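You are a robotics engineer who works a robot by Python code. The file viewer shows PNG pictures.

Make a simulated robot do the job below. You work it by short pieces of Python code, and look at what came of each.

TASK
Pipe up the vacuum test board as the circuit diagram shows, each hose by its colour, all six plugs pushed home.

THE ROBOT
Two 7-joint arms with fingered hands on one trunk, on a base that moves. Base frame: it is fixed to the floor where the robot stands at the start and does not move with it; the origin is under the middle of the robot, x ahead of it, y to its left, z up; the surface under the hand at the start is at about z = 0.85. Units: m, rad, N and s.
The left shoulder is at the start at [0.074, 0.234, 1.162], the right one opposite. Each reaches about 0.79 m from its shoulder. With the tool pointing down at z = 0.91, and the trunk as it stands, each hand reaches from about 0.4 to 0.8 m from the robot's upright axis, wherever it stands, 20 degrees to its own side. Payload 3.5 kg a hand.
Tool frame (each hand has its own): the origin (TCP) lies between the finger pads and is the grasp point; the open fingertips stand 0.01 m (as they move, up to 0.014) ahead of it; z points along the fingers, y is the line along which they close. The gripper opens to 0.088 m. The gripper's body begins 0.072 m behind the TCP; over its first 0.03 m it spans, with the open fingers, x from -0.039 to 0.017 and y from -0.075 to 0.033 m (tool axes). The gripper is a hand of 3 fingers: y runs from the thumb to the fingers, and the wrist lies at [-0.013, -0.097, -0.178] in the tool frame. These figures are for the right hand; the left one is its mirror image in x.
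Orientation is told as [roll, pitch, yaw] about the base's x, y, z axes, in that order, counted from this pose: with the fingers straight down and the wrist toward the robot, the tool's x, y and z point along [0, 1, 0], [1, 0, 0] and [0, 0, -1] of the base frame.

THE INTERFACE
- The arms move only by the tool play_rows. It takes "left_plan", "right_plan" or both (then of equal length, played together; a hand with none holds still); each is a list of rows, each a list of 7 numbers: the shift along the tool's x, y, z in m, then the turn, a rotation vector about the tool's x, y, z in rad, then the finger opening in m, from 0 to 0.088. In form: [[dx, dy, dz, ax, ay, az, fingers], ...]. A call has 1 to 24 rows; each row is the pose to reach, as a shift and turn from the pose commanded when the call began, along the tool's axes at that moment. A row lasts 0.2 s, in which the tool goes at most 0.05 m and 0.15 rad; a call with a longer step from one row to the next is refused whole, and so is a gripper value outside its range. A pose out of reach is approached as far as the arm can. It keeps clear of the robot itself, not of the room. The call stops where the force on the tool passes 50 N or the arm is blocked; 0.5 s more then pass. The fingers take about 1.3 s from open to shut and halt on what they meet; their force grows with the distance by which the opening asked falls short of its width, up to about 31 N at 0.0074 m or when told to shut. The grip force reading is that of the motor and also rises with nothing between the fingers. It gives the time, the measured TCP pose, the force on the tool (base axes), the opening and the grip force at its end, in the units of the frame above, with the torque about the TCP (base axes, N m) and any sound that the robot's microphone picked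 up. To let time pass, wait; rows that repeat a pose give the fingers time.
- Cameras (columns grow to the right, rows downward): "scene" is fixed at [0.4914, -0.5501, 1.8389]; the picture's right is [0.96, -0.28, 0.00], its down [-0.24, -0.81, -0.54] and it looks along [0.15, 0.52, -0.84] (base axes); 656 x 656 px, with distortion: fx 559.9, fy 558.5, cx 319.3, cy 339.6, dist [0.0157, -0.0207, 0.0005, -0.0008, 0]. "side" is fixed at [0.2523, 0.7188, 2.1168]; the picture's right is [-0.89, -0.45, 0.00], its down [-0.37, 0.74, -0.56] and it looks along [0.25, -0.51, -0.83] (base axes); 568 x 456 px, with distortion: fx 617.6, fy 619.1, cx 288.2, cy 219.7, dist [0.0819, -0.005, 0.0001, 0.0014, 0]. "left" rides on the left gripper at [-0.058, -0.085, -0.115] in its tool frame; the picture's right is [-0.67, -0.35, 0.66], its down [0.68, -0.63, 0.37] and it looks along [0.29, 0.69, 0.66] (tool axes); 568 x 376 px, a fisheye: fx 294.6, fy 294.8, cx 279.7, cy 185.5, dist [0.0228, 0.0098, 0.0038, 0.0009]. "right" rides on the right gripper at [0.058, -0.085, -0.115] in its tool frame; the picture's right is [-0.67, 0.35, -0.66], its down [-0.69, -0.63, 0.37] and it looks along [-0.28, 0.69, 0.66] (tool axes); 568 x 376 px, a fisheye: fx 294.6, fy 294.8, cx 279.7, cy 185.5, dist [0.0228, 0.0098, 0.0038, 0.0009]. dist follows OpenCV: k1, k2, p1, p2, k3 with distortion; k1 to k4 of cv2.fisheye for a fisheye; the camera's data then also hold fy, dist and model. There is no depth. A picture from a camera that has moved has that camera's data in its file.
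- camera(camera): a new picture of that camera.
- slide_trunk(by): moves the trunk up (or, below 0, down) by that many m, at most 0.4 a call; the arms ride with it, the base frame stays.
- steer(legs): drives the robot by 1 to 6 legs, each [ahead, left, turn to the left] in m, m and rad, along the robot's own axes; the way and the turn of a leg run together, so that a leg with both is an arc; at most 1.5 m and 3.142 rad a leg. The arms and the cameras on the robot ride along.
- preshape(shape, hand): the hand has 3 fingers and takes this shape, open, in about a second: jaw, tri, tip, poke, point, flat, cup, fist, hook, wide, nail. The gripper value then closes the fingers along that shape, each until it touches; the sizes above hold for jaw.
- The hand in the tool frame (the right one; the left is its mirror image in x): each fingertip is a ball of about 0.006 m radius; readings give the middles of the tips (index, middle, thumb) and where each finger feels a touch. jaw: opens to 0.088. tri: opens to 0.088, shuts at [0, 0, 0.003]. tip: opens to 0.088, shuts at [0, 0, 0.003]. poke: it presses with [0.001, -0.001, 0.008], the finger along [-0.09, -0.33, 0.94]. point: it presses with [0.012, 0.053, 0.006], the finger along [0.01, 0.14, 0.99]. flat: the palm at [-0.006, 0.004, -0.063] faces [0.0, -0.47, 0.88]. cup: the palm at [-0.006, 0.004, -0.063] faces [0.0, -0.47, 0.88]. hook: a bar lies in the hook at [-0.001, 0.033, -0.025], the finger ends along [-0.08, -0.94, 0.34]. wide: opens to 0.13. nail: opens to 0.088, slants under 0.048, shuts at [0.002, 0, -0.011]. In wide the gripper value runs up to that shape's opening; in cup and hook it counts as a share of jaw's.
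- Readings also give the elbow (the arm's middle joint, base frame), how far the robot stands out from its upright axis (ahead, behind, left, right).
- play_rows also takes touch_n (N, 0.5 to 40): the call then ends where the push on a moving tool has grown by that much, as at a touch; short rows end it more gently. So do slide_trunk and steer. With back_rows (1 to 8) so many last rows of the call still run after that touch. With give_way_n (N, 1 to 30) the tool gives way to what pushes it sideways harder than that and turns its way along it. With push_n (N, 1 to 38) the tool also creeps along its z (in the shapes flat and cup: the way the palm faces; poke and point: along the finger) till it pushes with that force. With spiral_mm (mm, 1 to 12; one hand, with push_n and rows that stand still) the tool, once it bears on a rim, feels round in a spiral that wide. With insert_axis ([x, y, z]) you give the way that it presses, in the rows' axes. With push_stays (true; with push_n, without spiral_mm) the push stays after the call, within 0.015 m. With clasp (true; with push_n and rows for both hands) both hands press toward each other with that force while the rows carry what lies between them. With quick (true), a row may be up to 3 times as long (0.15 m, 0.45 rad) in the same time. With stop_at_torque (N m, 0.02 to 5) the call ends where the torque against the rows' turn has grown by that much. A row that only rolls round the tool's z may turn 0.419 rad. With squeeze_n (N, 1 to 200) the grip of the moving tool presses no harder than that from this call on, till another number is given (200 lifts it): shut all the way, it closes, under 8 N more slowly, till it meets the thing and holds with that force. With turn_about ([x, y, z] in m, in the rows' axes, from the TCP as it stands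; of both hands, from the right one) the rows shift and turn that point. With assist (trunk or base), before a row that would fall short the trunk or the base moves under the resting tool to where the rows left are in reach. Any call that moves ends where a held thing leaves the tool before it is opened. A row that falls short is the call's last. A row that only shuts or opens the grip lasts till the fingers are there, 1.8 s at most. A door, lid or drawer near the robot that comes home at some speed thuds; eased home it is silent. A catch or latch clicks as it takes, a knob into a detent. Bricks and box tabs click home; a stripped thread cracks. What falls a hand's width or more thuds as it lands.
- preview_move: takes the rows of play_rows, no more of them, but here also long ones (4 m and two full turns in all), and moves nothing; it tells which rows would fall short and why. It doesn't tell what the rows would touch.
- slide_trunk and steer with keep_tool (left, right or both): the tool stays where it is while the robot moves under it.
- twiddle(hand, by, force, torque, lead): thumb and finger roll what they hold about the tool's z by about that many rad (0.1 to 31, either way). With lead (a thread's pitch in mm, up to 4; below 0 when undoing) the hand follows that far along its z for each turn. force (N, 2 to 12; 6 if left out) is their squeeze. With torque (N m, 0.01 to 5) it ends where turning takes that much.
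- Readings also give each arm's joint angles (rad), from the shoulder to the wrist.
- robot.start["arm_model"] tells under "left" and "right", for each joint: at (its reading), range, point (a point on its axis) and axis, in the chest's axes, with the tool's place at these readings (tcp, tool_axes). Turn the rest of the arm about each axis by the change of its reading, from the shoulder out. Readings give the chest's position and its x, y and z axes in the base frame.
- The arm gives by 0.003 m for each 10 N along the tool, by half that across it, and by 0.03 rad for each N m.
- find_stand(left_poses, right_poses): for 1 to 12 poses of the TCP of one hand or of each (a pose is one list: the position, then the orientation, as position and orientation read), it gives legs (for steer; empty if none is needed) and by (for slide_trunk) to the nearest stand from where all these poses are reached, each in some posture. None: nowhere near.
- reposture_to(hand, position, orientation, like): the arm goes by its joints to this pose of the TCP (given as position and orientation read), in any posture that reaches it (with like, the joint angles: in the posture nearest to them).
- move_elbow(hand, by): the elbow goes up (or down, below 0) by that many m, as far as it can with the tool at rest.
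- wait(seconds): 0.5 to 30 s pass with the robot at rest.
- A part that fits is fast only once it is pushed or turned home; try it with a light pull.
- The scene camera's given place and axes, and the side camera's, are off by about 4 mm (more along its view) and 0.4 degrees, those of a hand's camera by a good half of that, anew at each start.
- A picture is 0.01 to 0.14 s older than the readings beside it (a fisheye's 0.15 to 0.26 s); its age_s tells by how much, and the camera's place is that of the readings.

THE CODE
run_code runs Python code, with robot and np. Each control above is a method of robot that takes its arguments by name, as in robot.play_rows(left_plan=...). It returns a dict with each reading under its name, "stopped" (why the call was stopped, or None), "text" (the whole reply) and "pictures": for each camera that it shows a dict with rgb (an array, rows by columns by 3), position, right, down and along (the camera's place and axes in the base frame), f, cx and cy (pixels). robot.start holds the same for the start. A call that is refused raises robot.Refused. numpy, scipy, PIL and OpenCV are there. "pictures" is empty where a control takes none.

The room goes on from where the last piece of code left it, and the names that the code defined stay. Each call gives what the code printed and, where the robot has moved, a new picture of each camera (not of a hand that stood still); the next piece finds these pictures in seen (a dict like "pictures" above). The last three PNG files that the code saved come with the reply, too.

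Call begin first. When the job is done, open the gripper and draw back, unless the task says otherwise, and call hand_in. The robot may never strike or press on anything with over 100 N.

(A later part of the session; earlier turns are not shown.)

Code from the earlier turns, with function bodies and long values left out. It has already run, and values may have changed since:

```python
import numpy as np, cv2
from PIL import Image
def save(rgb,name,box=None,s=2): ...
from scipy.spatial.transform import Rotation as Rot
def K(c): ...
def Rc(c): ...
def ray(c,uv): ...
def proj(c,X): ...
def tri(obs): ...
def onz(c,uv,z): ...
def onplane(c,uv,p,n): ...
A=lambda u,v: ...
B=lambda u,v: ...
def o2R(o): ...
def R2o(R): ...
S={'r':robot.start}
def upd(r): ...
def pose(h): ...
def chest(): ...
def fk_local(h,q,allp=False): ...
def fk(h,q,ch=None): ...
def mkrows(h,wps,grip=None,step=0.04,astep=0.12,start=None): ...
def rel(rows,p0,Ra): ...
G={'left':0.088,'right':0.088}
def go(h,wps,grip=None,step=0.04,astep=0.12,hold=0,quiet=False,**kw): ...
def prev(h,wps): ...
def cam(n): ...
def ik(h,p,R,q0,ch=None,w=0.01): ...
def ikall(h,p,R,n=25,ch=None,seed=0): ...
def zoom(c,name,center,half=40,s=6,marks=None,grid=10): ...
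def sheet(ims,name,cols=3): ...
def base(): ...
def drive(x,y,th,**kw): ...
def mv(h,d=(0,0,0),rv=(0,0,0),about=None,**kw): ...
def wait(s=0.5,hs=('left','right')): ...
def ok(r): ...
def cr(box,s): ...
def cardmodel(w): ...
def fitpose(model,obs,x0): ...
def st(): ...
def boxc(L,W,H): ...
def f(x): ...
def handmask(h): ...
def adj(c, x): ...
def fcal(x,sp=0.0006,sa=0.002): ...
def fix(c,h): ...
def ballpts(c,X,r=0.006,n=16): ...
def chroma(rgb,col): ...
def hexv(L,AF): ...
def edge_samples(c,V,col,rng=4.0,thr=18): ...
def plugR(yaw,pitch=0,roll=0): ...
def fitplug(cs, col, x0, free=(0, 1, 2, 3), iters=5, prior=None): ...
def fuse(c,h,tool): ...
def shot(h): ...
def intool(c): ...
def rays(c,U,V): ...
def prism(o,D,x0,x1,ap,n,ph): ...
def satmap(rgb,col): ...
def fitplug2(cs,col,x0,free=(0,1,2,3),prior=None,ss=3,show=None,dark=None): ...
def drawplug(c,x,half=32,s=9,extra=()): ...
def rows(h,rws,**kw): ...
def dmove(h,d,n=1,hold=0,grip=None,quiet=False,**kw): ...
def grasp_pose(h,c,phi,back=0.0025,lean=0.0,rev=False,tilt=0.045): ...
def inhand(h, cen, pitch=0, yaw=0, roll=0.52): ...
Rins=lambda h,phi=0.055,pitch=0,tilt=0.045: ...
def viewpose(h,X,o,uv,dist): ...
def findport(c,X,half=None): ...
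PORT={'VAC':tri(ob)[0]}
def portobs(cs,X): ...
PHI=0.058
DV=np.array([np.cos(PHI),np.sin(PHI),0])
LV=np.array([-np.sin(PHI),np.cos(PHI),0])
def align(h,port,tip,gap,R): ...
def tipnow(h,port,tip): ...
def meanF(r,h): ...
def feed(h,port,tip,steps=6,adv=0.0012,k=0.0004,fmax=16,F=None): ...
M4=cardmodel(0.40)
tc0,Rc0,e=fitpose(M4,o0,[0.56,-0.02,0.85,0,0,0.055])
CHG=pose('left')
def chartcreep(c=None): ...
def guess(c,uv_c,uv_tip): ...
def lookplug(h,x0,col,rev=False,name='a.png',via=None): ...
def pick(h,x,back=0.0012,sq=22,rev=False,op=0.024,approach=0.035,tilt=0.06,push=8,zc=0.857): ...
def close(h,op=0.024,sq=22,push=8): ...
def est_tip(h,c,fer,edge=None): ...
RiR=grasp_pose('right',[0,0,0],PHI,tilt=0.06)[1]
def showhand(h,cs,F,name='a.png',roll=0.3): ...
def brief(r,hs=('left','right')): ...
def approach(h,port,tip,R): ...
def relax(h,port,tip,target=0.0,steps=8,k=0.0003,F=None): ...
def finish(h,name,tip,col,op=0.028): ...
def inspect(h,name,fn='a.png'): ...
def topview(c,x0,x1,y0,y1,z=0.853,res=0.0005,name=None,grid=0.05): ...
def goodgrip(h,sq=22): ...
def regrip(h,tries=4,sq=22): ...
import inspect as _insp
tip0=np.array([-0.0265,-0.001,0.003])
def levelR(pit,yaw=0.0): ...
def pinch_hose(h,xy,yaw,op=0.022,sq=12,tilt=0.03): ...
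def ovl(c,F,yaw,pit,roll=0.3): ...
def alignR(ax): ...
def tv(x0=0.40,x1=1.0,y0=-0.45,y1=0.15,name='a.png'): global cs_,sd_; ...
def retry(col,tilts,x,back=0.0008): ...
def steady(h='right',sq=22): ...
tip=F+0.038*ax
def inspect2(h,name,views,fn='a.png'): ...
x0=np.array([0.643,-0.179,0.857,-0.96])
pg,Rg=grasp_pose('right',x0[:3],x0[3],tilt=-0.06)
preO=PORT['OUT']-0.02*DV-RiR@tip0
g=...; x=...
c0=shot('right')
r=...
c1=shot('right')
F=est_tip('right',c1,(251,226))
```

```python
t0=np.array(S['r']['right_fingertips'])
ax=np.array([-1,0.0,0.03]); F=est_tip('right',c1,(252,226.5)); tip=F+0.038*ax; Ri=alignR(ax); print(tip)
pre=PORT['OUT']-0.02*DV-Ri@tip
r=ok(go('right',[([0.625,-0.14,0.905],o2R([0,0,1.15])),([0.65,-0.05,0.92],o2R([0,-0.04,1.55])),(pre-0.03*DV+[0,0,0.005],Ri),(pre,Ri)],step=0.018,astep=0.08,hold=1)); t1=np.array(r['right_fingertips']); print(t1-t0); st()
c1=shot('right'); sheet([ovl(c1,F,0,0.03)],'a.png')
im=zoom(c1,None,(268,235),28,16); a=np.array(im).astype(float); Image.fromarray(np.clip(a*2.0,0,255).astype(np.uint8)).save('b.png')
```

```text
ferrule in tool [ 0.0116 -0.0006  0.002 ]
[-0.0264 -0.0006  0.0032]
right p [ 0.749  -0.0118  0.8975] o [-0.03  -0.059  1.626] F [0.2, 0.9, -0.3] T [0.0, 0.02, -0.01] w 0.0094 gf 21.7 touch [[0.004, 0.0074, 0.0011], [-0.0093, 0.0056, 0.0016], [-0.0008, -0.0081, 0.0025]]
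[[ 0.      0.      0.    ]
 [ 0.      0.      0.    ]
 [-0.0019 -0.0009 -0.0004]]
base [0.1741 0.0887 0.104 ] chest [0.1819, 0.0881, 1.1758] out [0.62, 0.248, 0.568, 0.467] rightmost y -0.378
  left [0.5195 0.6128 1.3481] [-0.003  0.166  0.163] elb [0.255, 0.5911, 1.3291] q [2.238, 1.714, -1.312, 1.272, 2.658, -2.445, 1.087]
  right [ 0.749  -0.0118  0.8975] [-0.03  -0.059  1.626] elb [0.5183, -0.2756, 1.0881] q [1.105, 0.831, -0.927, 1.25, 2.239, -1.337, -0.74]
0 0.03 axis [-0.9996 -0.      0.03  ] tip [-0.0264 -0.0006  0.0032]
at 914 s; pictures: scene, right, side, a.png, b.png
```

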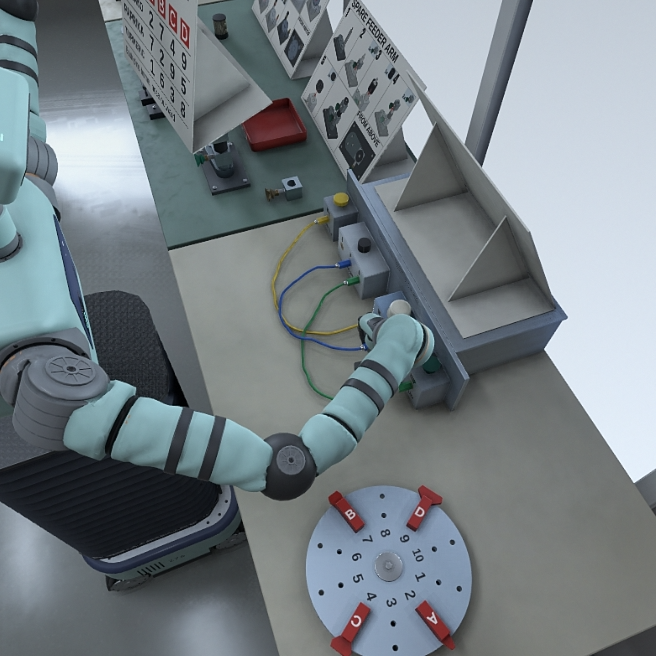

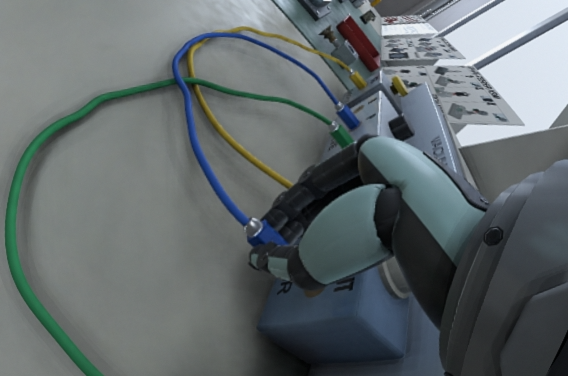

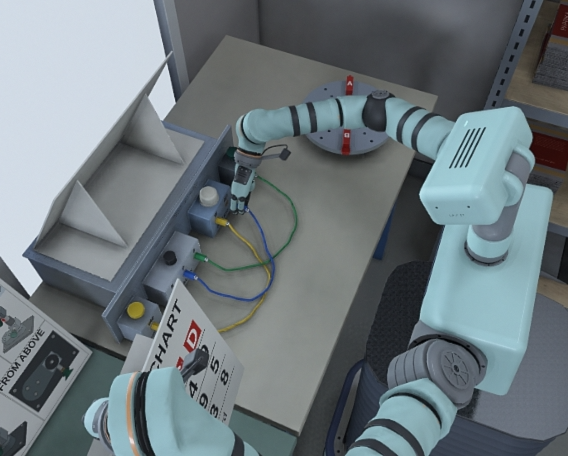

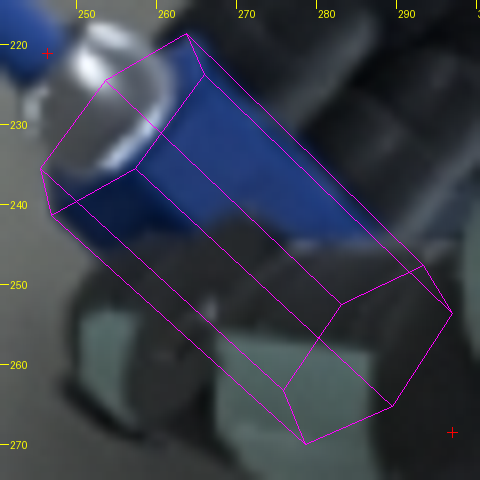

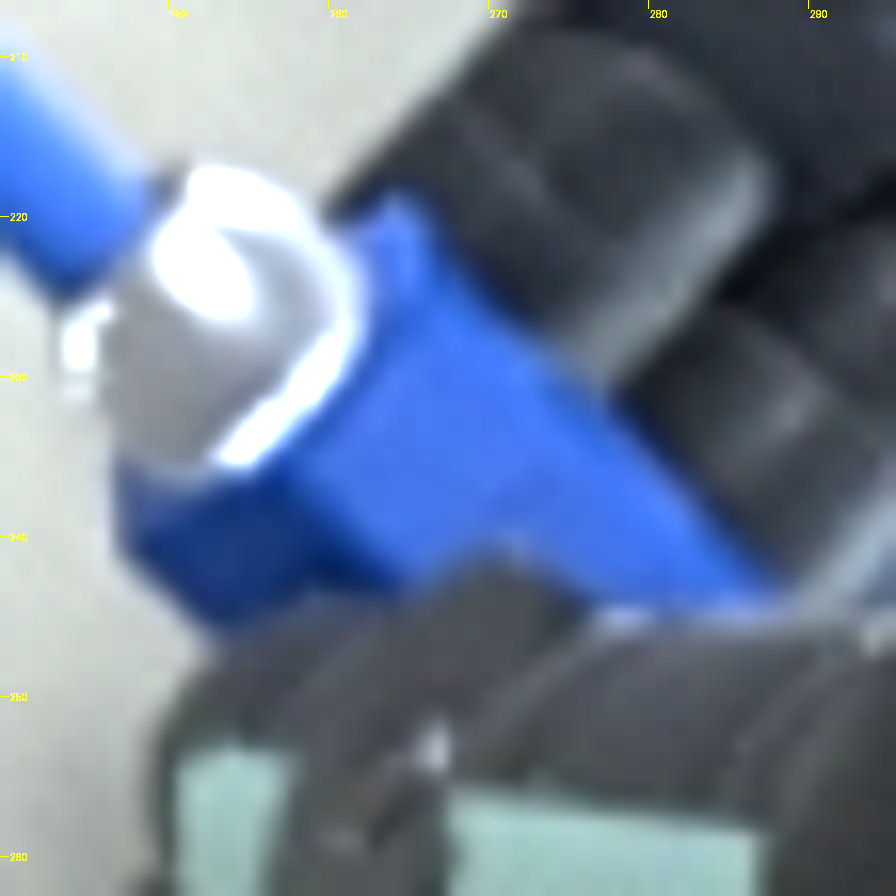

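```python
tip=tip+np.array([-0.0004,-0.0003,0.0003])
c=approach('right',PORT['OUT'],tip,Ri)
r=feed('right',PORT['OUT'],tip,steps=13,fmax=16)
c2=shot('right'); zoom(c2,'a.png',(290,240),70,6,marks=[proj(c2,PORT['OUT'])])
```

```text
align err [0.0089 0.0007 0.0003] [ 0.0001  0.0016 -0.0026]
lateral err [-0.      0.0003  0.0002]
tip rel port (depth,left,up) [-0.0059 -0.0021 -0.0006]
right p [ 0.7666 -0.0124  0.8983] o [-0.034 -0.06   1.624] F [-1.2, 0.2, 0.0] T [-0.02, 0.04, 0.02] w 0.0093 gf 22.1 touch [[0.0039, 0.0075, 0.0021], [-0.0094, 0.0078, 0.0019], [-0.0008, -0.0071, 0.0034]]
STOPPED: stopped in row 10 (right hand): the force on the tool changed by as much as was asked; the commanded pose now 
tip rel port (depth,left,up) [ 0.0006 -0.0009 -0.0003]
0 tip [ 2.4 -1.3  0.1] F [-2.8  0.5 -0.6] w 0.0088 tips x [0.0059, -0.0094, -0.0013] {} 
1 tip [ 3.4 -1.6  0.4] F [-2.9  0.7 -1.2] w 0.0089 tips x [0.0066, -0.0103, -0.002] {} 
2 tip [ 4.   1.  -0.7] F [-4.1  1.8 -0.8] w 0.0097 tips x [0.0061, -0.0113, 0.0008] {} 
3 tip [5.2 0.6 0.3] F [-3.9  1.8 -0.3] w 0.0096 tips x [0.0076, -0.0113, 0.0008] {} 
4 tip [ 5.5  0.9 -0.8] F [-5.4  2.  -0.1] w 0.0094 tips x [0.0076, -0.0097, 0.0008] {} 
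5 tip [ 6.3  1.6 -1.6] F [-7.2  1.  -0.1] w 0.0089 tips x [0.006, -0.0094, 0.0017] {} 
6 tip [ 6.6  1.5 -1.6] F [-6.7  0.8 -0.3] w 0.0082 tips x [0.008, -0.0094, 0.0021] {} 
7 tip [ 6.3  4.1 -2.1] F [-9.9  1.4 -0.2] w 0.01 tips x [0.0022, -0.0093, 0.0026] {} 
8 tip [ 9.9  3.  -1.8] F [-10.8  -0.1   0.2] w 0.0096 tips x [0.008, -0.0091, 0.0018] {} 
9 tip [10.4  3.6 -1.6] F [-12.4  -0.6  -0.9] w 0.0095 tips x [0.0034, -0.0099, 0.0018] {} 
10 tip [ 9.6  2.6 -1.5] F [-11.8   0.3  -0. ] w 0.0094 tips x [0.0034, -0.0099, -0.0003] {'heard': 'snap'}
at 930 s; pictures: scene, right, side, a.png
```

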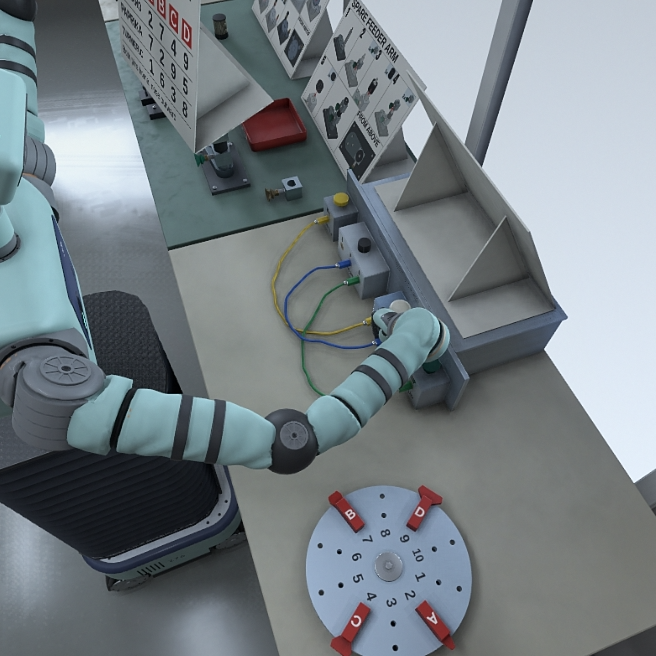

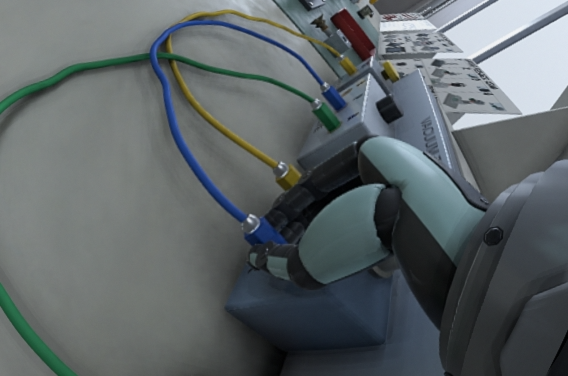

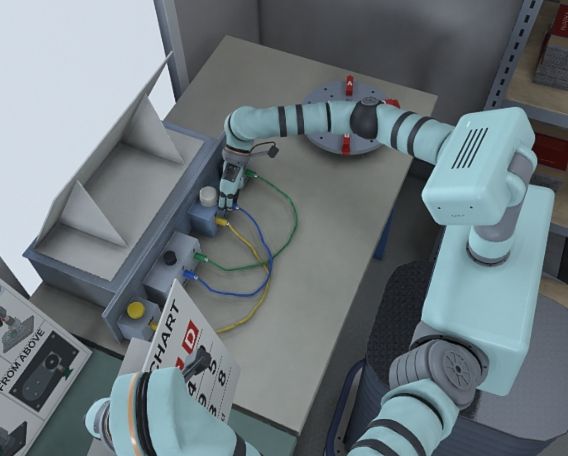

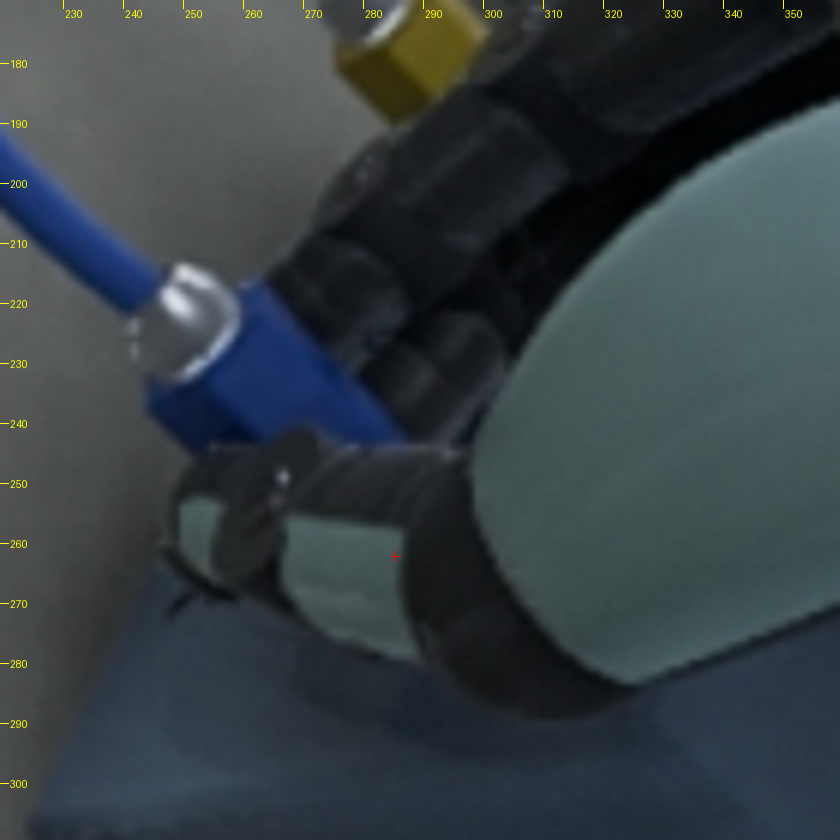

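```python
finish('right','OUT',tip,'b')
cs=inspect2('right','OUT',[([-0.005,0.08,0.08],1.3),([-0.04,0.085,0.055],0.7)]); st(); chartcreep()
r=ok(go('right',[([0.70,-0.15,1.03],o2R([0,0,0.7])),([0.66,-0.30,1.05],o2R([0,0,0.5]))],step=0.03,hold=1)); st()
tv(y0=-0.35,y1=0.42,name='b.png')
```

```text
0 tip [12.8  2.4 -1.9] F [-11.9  -1.5  -0.5] w 0.0094 tips x [0.0036, -0.009, -0.0015] {} 
1 tip [13.   2.4 -2. ] F [-14.1  -1.3   0.1] w 0.0094 tips x [0.0036, -0.009, -0.0015] {} 
2 tip [13.9  1.4 -1.3] F [-15.9  -0.    0.8] w 0.0095 tips x [0.0018, -0.009, 0.0021] {} 
 r 0 tip [13.4  1.3 -1.1] F [-13.   1.  -1.] 
 r 1 tip [11.5  2.2 -0.2] F [-7.6 -0.2  0.4] 
 r 2 tip [11.2  1.4 -0.1] F [-3.5 -1.1  0.2] 
 r 3 tip [ 9.1  1.6 -1.3] F [ 0.5 -0.6 -0.9] 
 r 4 tip [ 8.6  1.3 -1.6] F [ 2.3 -0.5  0.7] 
 r 5 tip [ 9.1  1.1 -2.6] F [3.2 0.2 1. ] 
 r 0 tip [ 9.3  1.2 -2.5] F [ 1.3 -0.9 -0.6] 
right p [ 0.7751 -0.0091  0.896 ] o [-0.03  -0.061  1.626] F [0.3, 0.9, 0.3] T [-0.02, -0.02, -0.04] w 0.028 gf 0.0 touch None
right p [ 0.767  -0.0094  0.9475] o [-0.03  -0.059  1.628] F [0.4, 0.6, 0.1] T [0.02, -0.01, -0.02] w 0.028 gf 0.1 touch None
base [0.1741 0.0887 0.104 ] chest [0.1816, 0.0865, 1.1759] out [0.613, 0.248, 0.568, 0.536] rightmost y -0.447
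  left [0.5189 0.6125 1.3484] [-0.003  0.166  0.163] elb [0.2578, 0.5906, 1.329] q [2.241, 1.71, -1.312, 1.267, 2.66, -2.449, 1.089]
  right [ 0.7578 -0.0963  0.9521] [ 0.002 -0.001  0.697] elb [0.4743, -0.3567, 1.1607] q [1.15, 1.22, -1.065, 1.698, 1.66, -0.981, 0.424]
chart shift px [(3, -1), (-3, -5), (-10, -9), (-17, -10), (-5, -2)] [[-0.0035, 0.0042, 0.0033], [0.0103, 0.0014, 0.0014], [0.0002, -0.0066, 0.0022]] [0.5189, 0.6125, 1.3484]
right p [ 0.6614 -0.3002  1.0504] o [ 0.    -0.004  0.508] F [-0.4, 0.2, 0.1] T [0.01, 0.03, 0.0] w 0.028 gf 0.0 touch None
base [0.1741 0.0887 0.104 ] chest [0.1806, 0.0867, 1.1755] out [0.497, 0.248, 0.567, 0.589] rightmost y -0.5
  left [0.5195 0.6129 1.3485] [-0.002  0.166  0.163] elb [0.257, 0.5923, 1.3328] q [2.239, 1.709, -1.312, 1.265, 2.658, -2.447, 1.087]
  right [ 0.6614 -0.3002  1.0504] [ 0.    -0.004  0.508] elb [0.305, -0.4248, 1.2821] q [0.939, 1.97, -0.963, 1.899, 2.267, -0.833, -0.047]
at 949 s; pictures: scene, right, side, a.png, b.png
```

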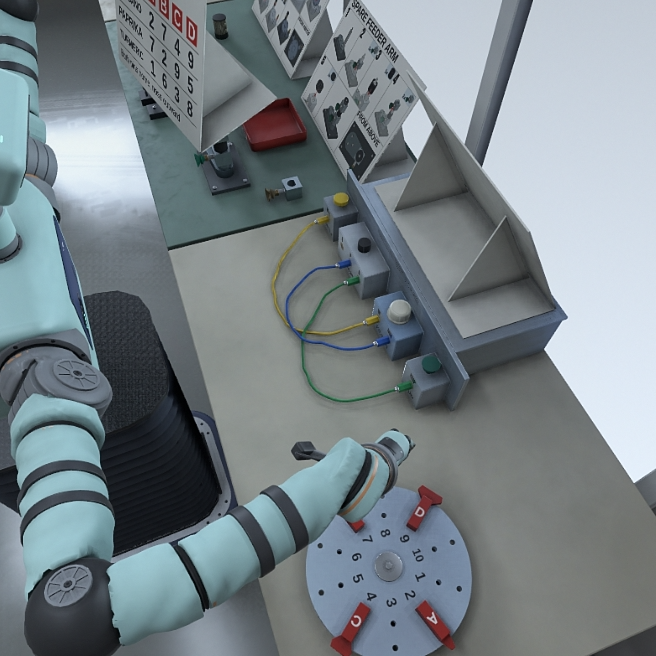

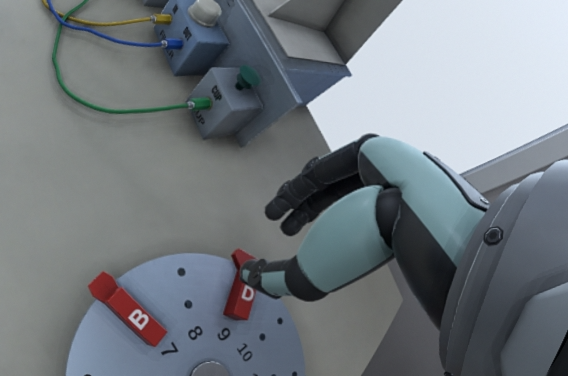

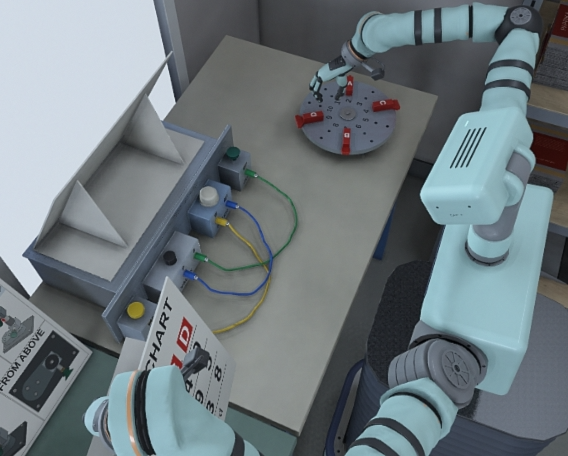

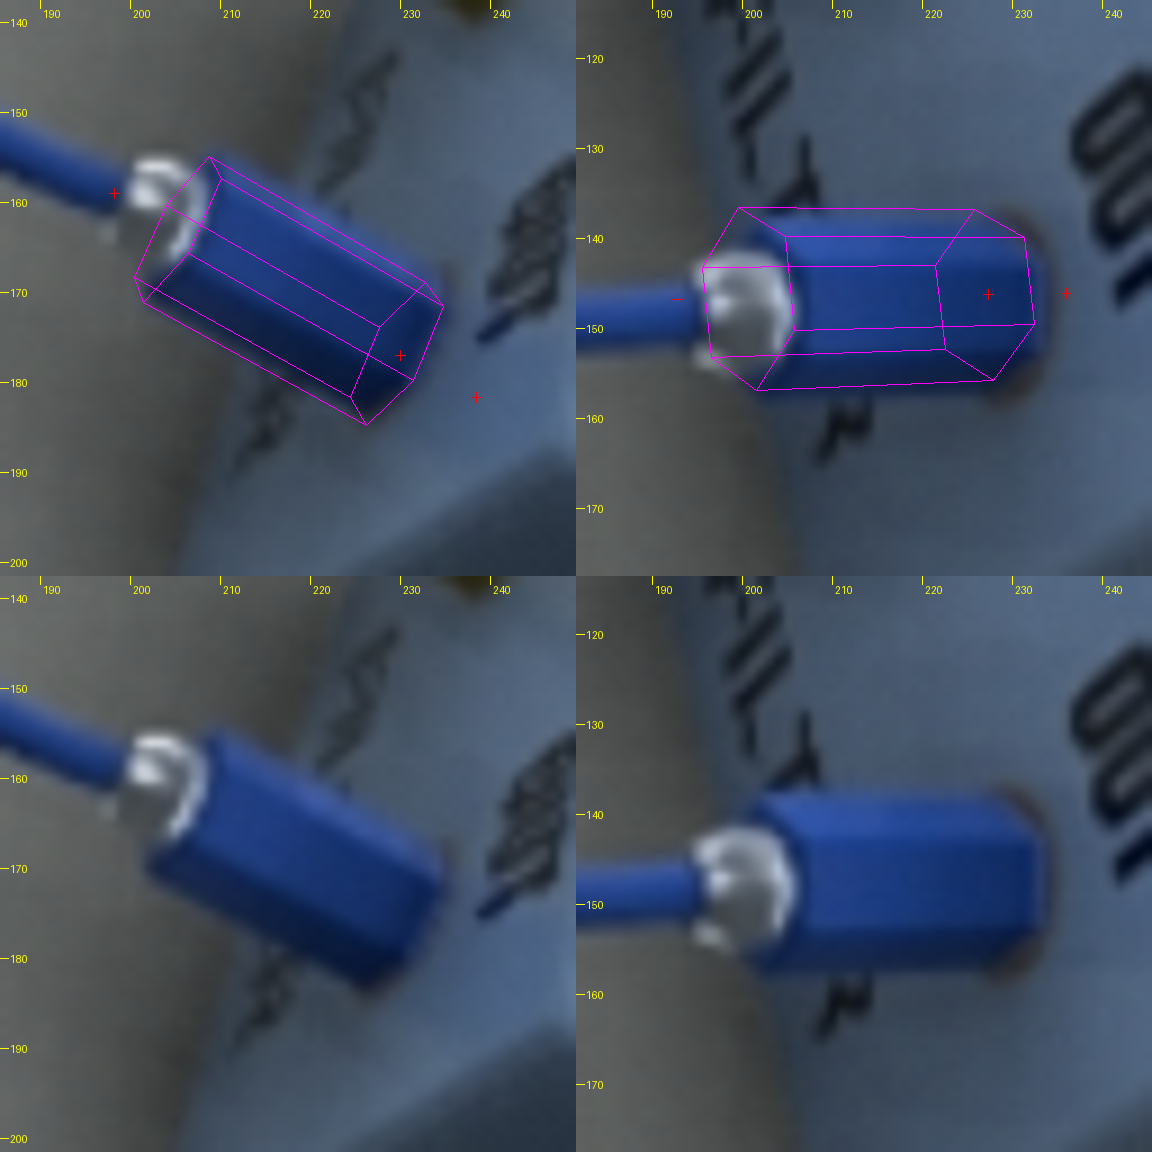

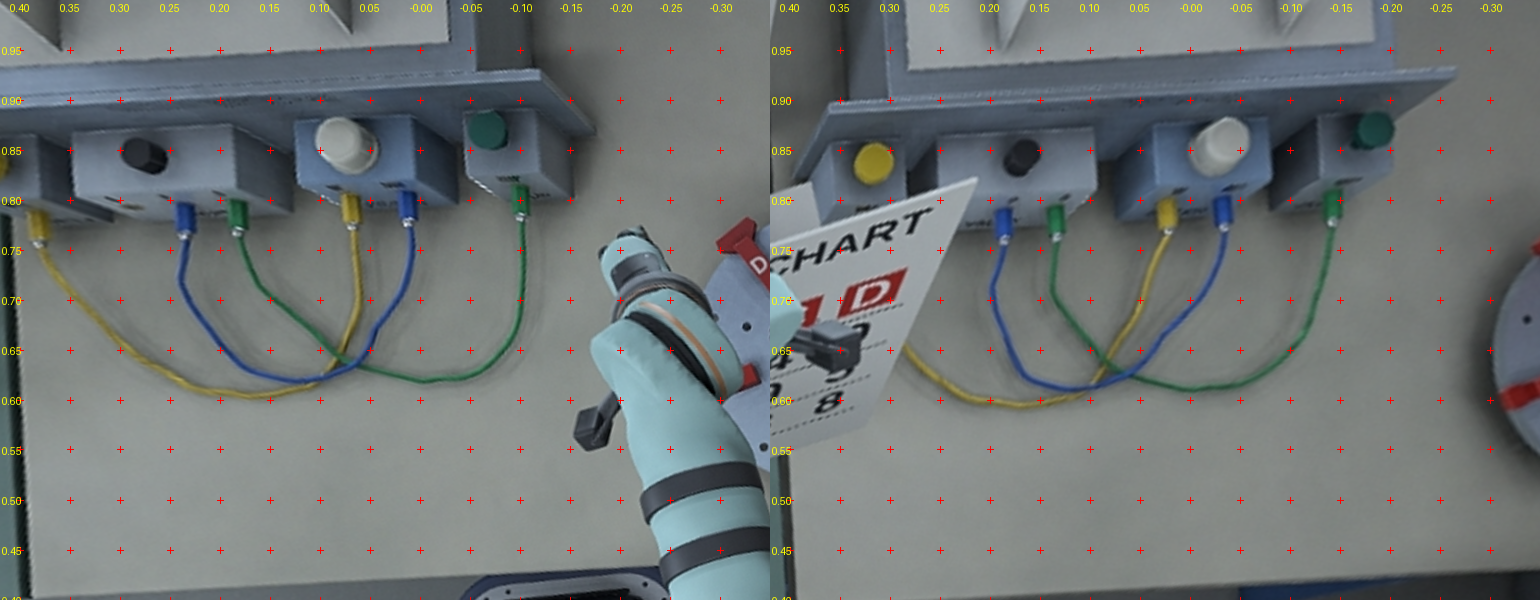

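```python
print(M4 if not hasattr(M4,'shape') else np.round(M4,3), tc0, Rc0, CHG)
r=wait(1.0,('left',))
r=drive(0.03,0.075,0.03,touch_n=12); st(); r=wait(1.0,('left',)); chartcreep()
```

```text
{'TR': [0.15, -0.2, 0.26], 'TL': [0.15, 0.2, 0.26], 'BR': [0, -0.2, 0.002], 'BL': [0, 0.2, 0.002], 'FR': [0.192, -0.2, 0.002], 'FL': [0.192, 0.2, 0.002]} [ 0.5569 -0.0213  0.8504] [[ 0.998  -0.0623  0.0104]
 [ 0.0623  0.998  -0.0039]
 [-0.0101  0.0045  0.9999]] (array([ 0.6937, -0.0137,  1.0804]), array([[-0.0576,  0.9137, -0.4023],
       [ 0.9983,  0.0512, -0.0266],
       [-0.0037, -0.4032, -0.9151]]))
left meanF [0.04, -0.11, -2.52] T [0.01, -0.01, -0.02] w 0.0001 touch [[-0.0052, 0.0013, 0.002], [0.0081, -0.001, 0.0029], [0.0011, -0.0035, 0.0019]]
base [0.0326, 0.0741, 0.029] None chest [0.0386, 0.0728, 1.1748]
base [0.0326 0.0741 0.029 ] chest [0.0386, 0.0728, 1.1748] out [0.497, 0.241, 0.567, 0.589] rightmost y -0.515
  left [0.4173 0.5723 1.3484] [-0.002  0.167  0.089] elb [0.1543, 0.5693, 1.3298] q [2.238, 1.707, -1.312, 1.264, 2.656, -2.445, 1.086]
  right [ 0.4873 -0.3492  1.0491] [ 0.    -0.005  0.432] elb [0.1243, -0.4464, 1.2821] q [0.941, 1.967, -0.962, 1.899, 2.262, -0.834, -0.042]
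left meanF [-0.11, -0.3, -2.73] T [0.02, -0.02, 0.04] w 0.0001 touch [[-0.0044, 0.001, 0.0032], [0.0082, -0.0009, 0.0027], [0.0014, -0.0028, 0.0015]]
chart shift px [(3, 1), (-1, -3), (-7, -6), (-13, -8), (-4, -2)] [[-0.004, 0.0041, 0.0028], [0.0104, 0.0025, 0.0032], [0.0002, -0.0066, 0.0022]] [0.4171, 0.5721, 1.3486]
at 954 s; pictures: scene, right, left, side
```

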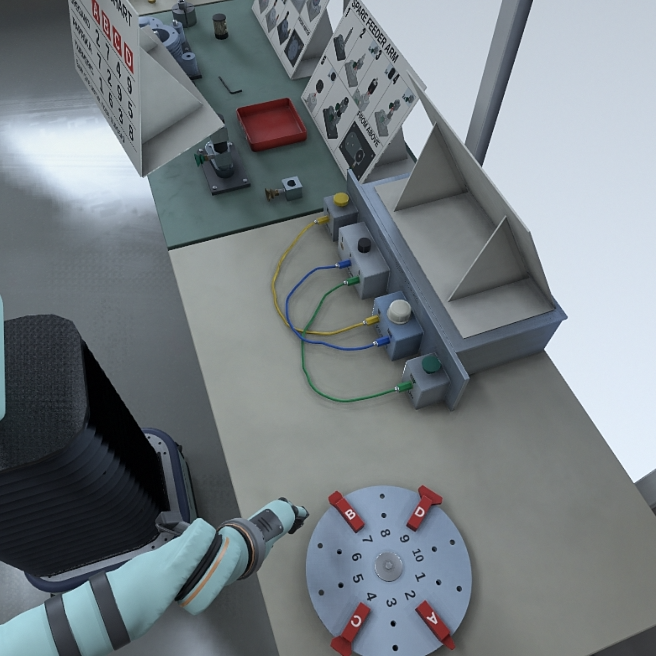

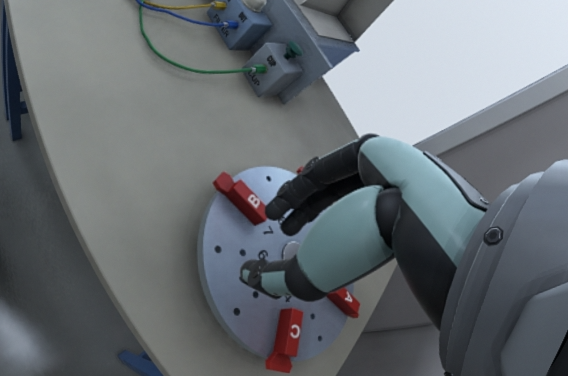

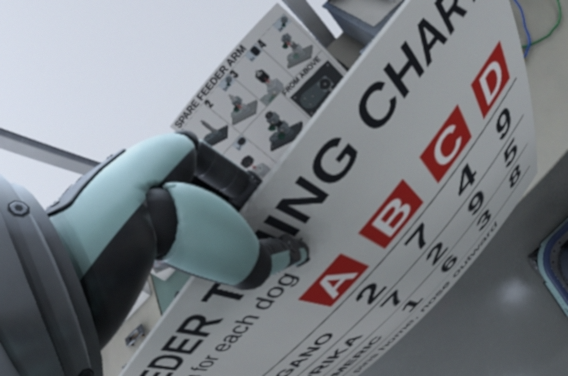

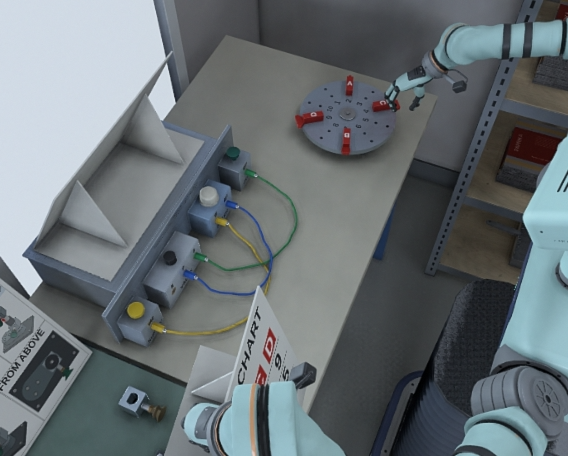

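```python
Rh=o2R([0,0.175,0.058]); OFF=0.161
pH=np.array([0.634,-0.016,1.108])-OFF*DV; pF=CHG[0]-OFF*DV; print(pH,pF,R2o(CHG[1]))
prev('left',[([0.45,0.30,1.30],Rh),(pH+[0,0,0.10],Rh),(pH,Rh),(pF,CHG[1]),(pF-CHG[1][:,2]*0.08,CHG[1])])
```

```text
[ 0.4733 -0.0253  1.108 ] [ 0.533  -0.023   1.0804] [-0.004  0.415  0.056]
every row is in reach
left fingertips at the last pose, as now bent (base frame): [[0.567, -0.026, 1.151], [0.565, -0.012, 1.152], [0.558, -0.022, 1.156]]
at 954 s; pictures: scene, side
```

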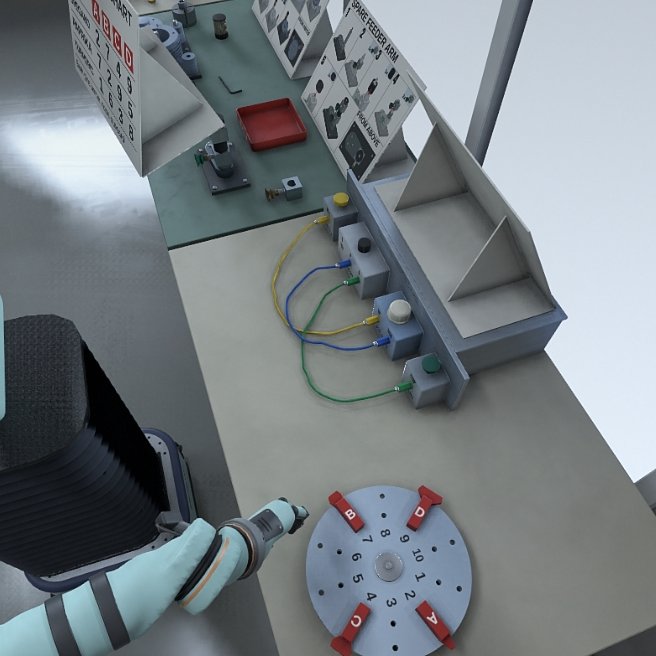

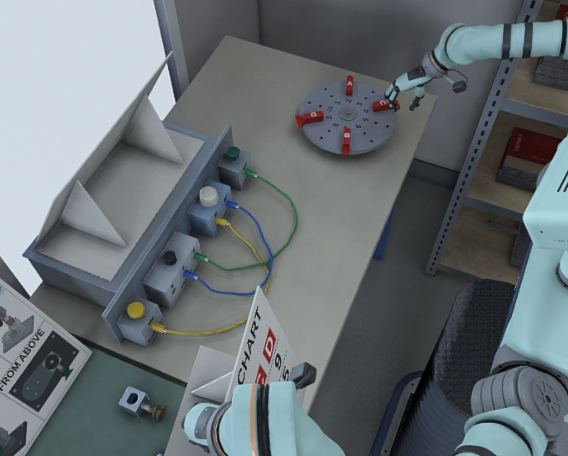

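```python
def ease(h,p1,R1,n=22,**kw):
    p0,R0=pose(h); rv=Rot.from_matrix(R0.T@R1).as_rotvec(); d=R0.T@(np.array(p1,float)-p0)
    ss=[0.5-0.5*np.cos(np.pi*(i+1)/n) for i in range(n)]
    r=rows(h,[list(d*s)+list(rv*s)+[G[h]] for s in ss]+[list(d)+list(rv)+[G[h]]],**kw); brief(r,(h,)); return r
print(G)
assert G['left']==0
ok(ease('left',[0.44,0.33,1.33],Rh))
ok(ease('left',[0.465,0.11,1.24],Rh))
ok(ease('left',pH+[0,0,0.04],Rh)); st()
r=wait(1.0,('left',)); chartcreep()
```

```text
{'left': 0.0, 'right': 0.028}
left p [0.4395 0.3289 1.331 ] o [-0.002  0.171  0.054] F [0.2, -1.2, -3.0] T [-0.02, -0.01, 0.0] w 0.0001 gf 31.5 touch [[-0.0048, 0.0015, 0.0025], [0.0089, -0.001, 0.0031], [0.0014, -0.0024, 0.002]]
left p [0.4652 0.1093 1.2397] o [0.001 0.178 0.062] F [0.0, 0.1, -2.8] T [-0.01, -0.01, 0.01] w 0.0001 gf 30.7 touch [[-0.0052, 0.0005, 0.002], [0.009, -0.0012, 0.003], [0.001, -0.0027, 0.0019]]
left p [ 0.4725 -0.0252  1.1478] o [0.001 0.178 0.062] F [0.0, 0.5, -2.9] T [0.02, 0.0, 0.0] w 0.0001 gf 31.6 touch [[-0.0051, 0.0005, 0.0013], [0.0086, -0.001, 0.0026], [0.0004, -0.0032, 0.001]]
base [0.0327 0.074  0.029 ] chest [0.0387, 0.0696, 1.1759] out [0.497, 0.241, 0.295, 0.592] rightmost y -0.518
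  left [ 0.4725 -0.0252  1.1478] [0.001 0.178 0.062] elb [0.3488, 0.2688, 1.3518] q [2.215, 0.433, -1.456, 1.494, 2.197, -1.763, 2.112]
  right [ 0.4885 -0.351   1.0486] [ 0.002 -0.005  0.432] elb [0.122, -0.4486, 1.2844] q [0.939, 1.969, -0.963, 1.904, 2.257, -0.831, -0.037]
left meanF [0.06, -0.02, -2.26] T [-0.03, 0.03, -0.02] w 0.0001 touch [[-0.0042, 0.0001, 0.0017], [0.0092, -0.001, 0.002], [0.0011, -0.0026, 0.0016]]
chart shift px [(2, -1), (1, -1), (0, -2), (0, -4), (0, 3)] [[-0.0055, 0.0034, 0.0019], [0.0098, 0.0024, 0.0017], [0.0003, -0.0059, 0.0022]] [0.4726, -0.0253, 1.1479]
at 971 s; pictures: scene, left, side
```

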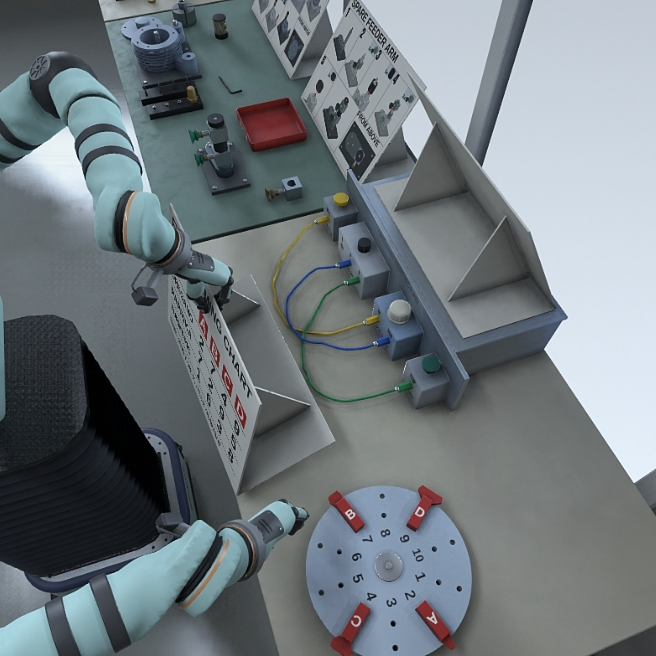

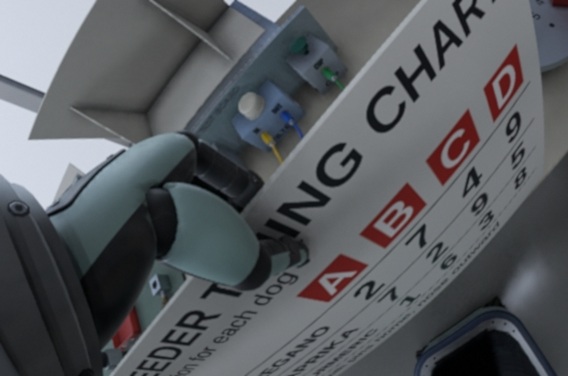

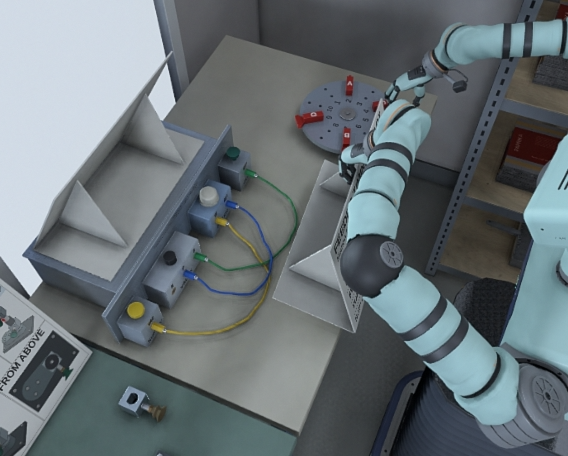

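```python
cs_=seen['scene']; sd_=seen['side']
pts=[(cs_,(260,403)),(cs_,(237,493)),(cs_,(335,443)),(cs_,(251,274)),(cs_,(171,204)),(sd_,(274,297)),(sd_,(355,333)),(sd_,(324,160))]
sheet([zoom(c,None,uv,14,12,grid=5) for c,uv in pts],'a.png',4)
```

```text
at 971 s; pictures: a.png
```

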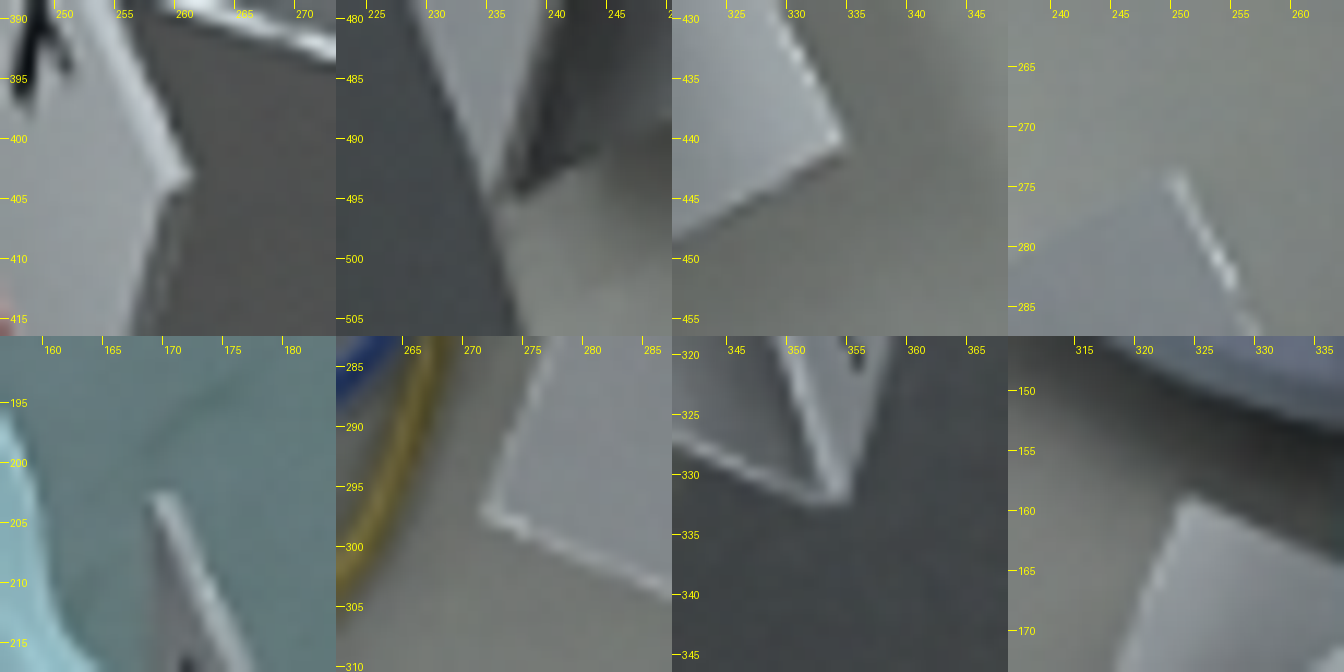

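```python
obs=[(cs_,'TR',(260.2,403.2)),(cs_,'BR',(236,495)),(cs_,'FR',(334.8,440.7)),(cs_,'FL',(250.3,273.5)),(cs_,'TL',(170,202.5)),(sd_,'FL',(271.8,297.3)),(sd_,'BL',(354.3,332.2)),(sd_,'FR',(324.2,158.8))]
t,R,e=fitpose(M4,obs,[0.4,-0.03,0.89,0,-0.24,0.06]); print(t,Rot.from_matrix(R).as_euler('xyz'),e)
for k in M4: print(k,R@np.array(M4[k])+t)
p,Rt=pose('left'); print('pinch in chart',R.T@(p-t),'at home',Rc0.T@(CHG[0]-tc0))
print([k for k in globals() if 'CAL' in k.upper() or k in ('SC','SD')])
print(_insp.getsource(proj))
```

```text
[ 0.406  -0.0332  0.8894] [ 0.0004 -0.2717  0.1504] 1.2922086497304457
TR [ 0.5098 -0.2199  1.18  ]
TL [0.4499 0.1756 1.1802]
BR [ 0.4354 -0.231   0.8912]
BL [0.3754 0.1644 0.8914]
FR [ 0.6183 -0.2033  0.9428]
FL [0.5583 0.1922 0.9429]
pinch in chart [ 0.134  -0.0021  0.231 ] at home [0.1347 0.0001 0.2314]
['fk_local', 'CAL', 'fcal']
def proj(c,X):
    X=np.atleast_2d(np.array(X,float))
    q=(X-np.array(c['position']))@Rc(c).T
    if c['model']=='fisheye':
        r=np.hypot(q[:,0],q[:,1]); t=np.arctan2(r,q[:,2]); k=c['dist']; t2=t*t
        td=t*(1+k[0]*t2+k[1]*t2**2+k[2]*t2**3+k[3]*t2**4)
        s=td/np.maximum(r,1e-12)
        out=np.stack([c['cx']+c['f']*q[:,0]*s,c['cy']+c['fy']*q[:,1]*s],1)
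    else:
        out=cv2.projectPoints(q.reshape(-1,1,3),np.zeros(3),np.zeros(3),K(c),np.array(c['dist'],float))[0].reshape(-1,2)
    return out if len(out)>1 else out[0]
at 971 s; pictures: none, as the robot has not moved
```

```python
OFF=0.155; pH=np.array([0.634,-0.016,1.108])-OFF*DV; pF=CHG[0]-OFF*DV
Rh2=o2R([0,0.16,-0.005])
ok(ease('left',pH+[0,0,0.012],Rh2,n=12))
r=wait(1.0,('left',))
r=dmove('left',[0,0,-0.019],n=14,hold=2); r=wait(0.6,('left',)); chartcreep()
```

```text
left p [ 0.4797 -0.0243  1.1192] o [-0.001  0.154 -0.005] F [-0.3, 0.6, -2.8] T [-0.01, 0.02, 0.02] w 0.0001 gf 30.8 touch [[-0.0053, 0.0009, 0.0022], [0.0086, -0.001, 0.0018], [0.001, -0.0027, 0.0018]]
left meanF [0.29, -0.01, -2.55] T [0.0, 0.02, 0.0] w 0.0001 touch [[-0.0049, 0.0001, 0.0016], [0.0098, -0.0011, 0.0016], [-0.0002, -0.0024, 0.0025]]
left p [ 0.4821 -0.0254  1.1096] o [-0.006  0.148 -0.007] F [4.3, -1.0, 18.2] T [0.04, 0.03, -0.08] w 0.0001 gf 31.0 touch [[-0.0053, 0.0005, 0.0023], [0.0101, -0.0011, 0.0018], [0.0, -0.0029, 0.0022]]
left meanF [4.52, -0.58, 17.66] T [-0.01, 0.01, -0.07] w 0.0001 touch [[-0.0046, -0.0003, 0.0016], [0.0103, -0.001, 0.0022], [0.0003, -0.0036, 0.0025]]
chart shift px [(0, -1), (1, 0), (3, -1), (5, -2), (-1, 2)] [[-0.0034, 0.0036, 0.0021], [0.0102, 0.0023, 0.0031], [0.0003, -0.0059, 0.0022]] [0.4823, -0.0254, 1.1096]
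at 978 s; pictures: scene, left, side
```

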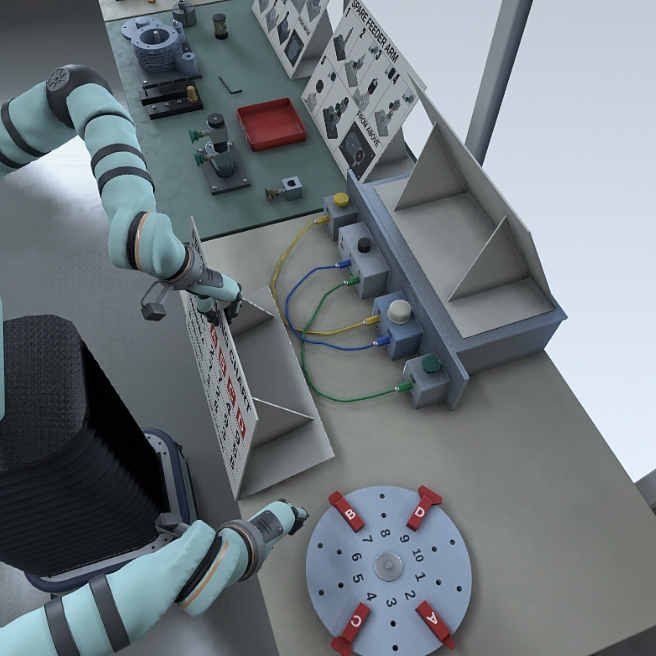

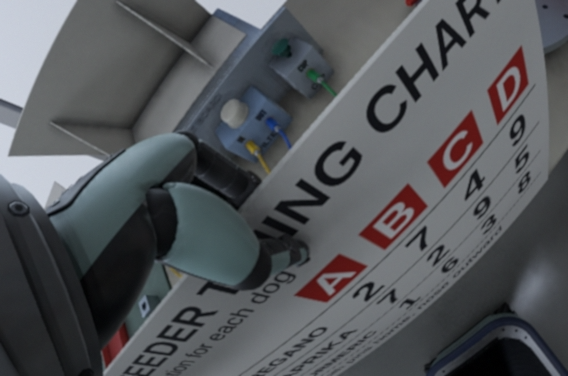

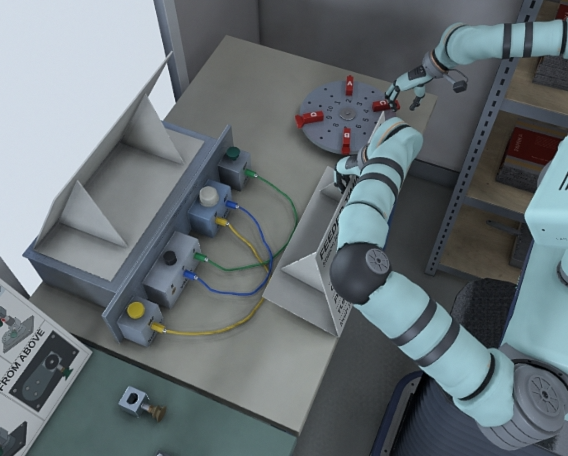

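```python
r=dmove('left',[-0.0012,0,0.0055],n=3,hold=2); r=wait(0.6,('left',))
cs_=cam('scene'); sd_=cam('side')
pts=[(cs_,(258,426)),(cs_,(237,500)),(cs_,(334,455)),(cs_,(267,287)),(cs_,(192,217)),(sd_,(263,296)),(sd_,(337,336)),(sd_,(326,165))]
sheet([zoom(c,None,uv,14,12,grid=5) for c,uv in pts],'a.png',4)
```

```text
left p [ 0.4791 -0.0243  1.1054] o [-0.001  0.154 -0.008] F [-0.7, 0.2, -2.5] T [-0.01, -0.01, 0.05] w 0.0001 gf 31.2 touch [[-0.005, 0.0012, 0.0016], [0.0103, -0.0006, 0.0027], [0.0001, -0.0018, 0.0024]]
left meanF [-0.26, 0.09, -2.35] T [-0.01, -0.05, 0.03] w 0.0001 touch [[-0.005, 0.0019, 0.0015], [0.0099, -0.0016, 0.0034], [0.0002, -0.0026, 0.0015]]
at 981 s; pictures: scene, left, side, a.png
```

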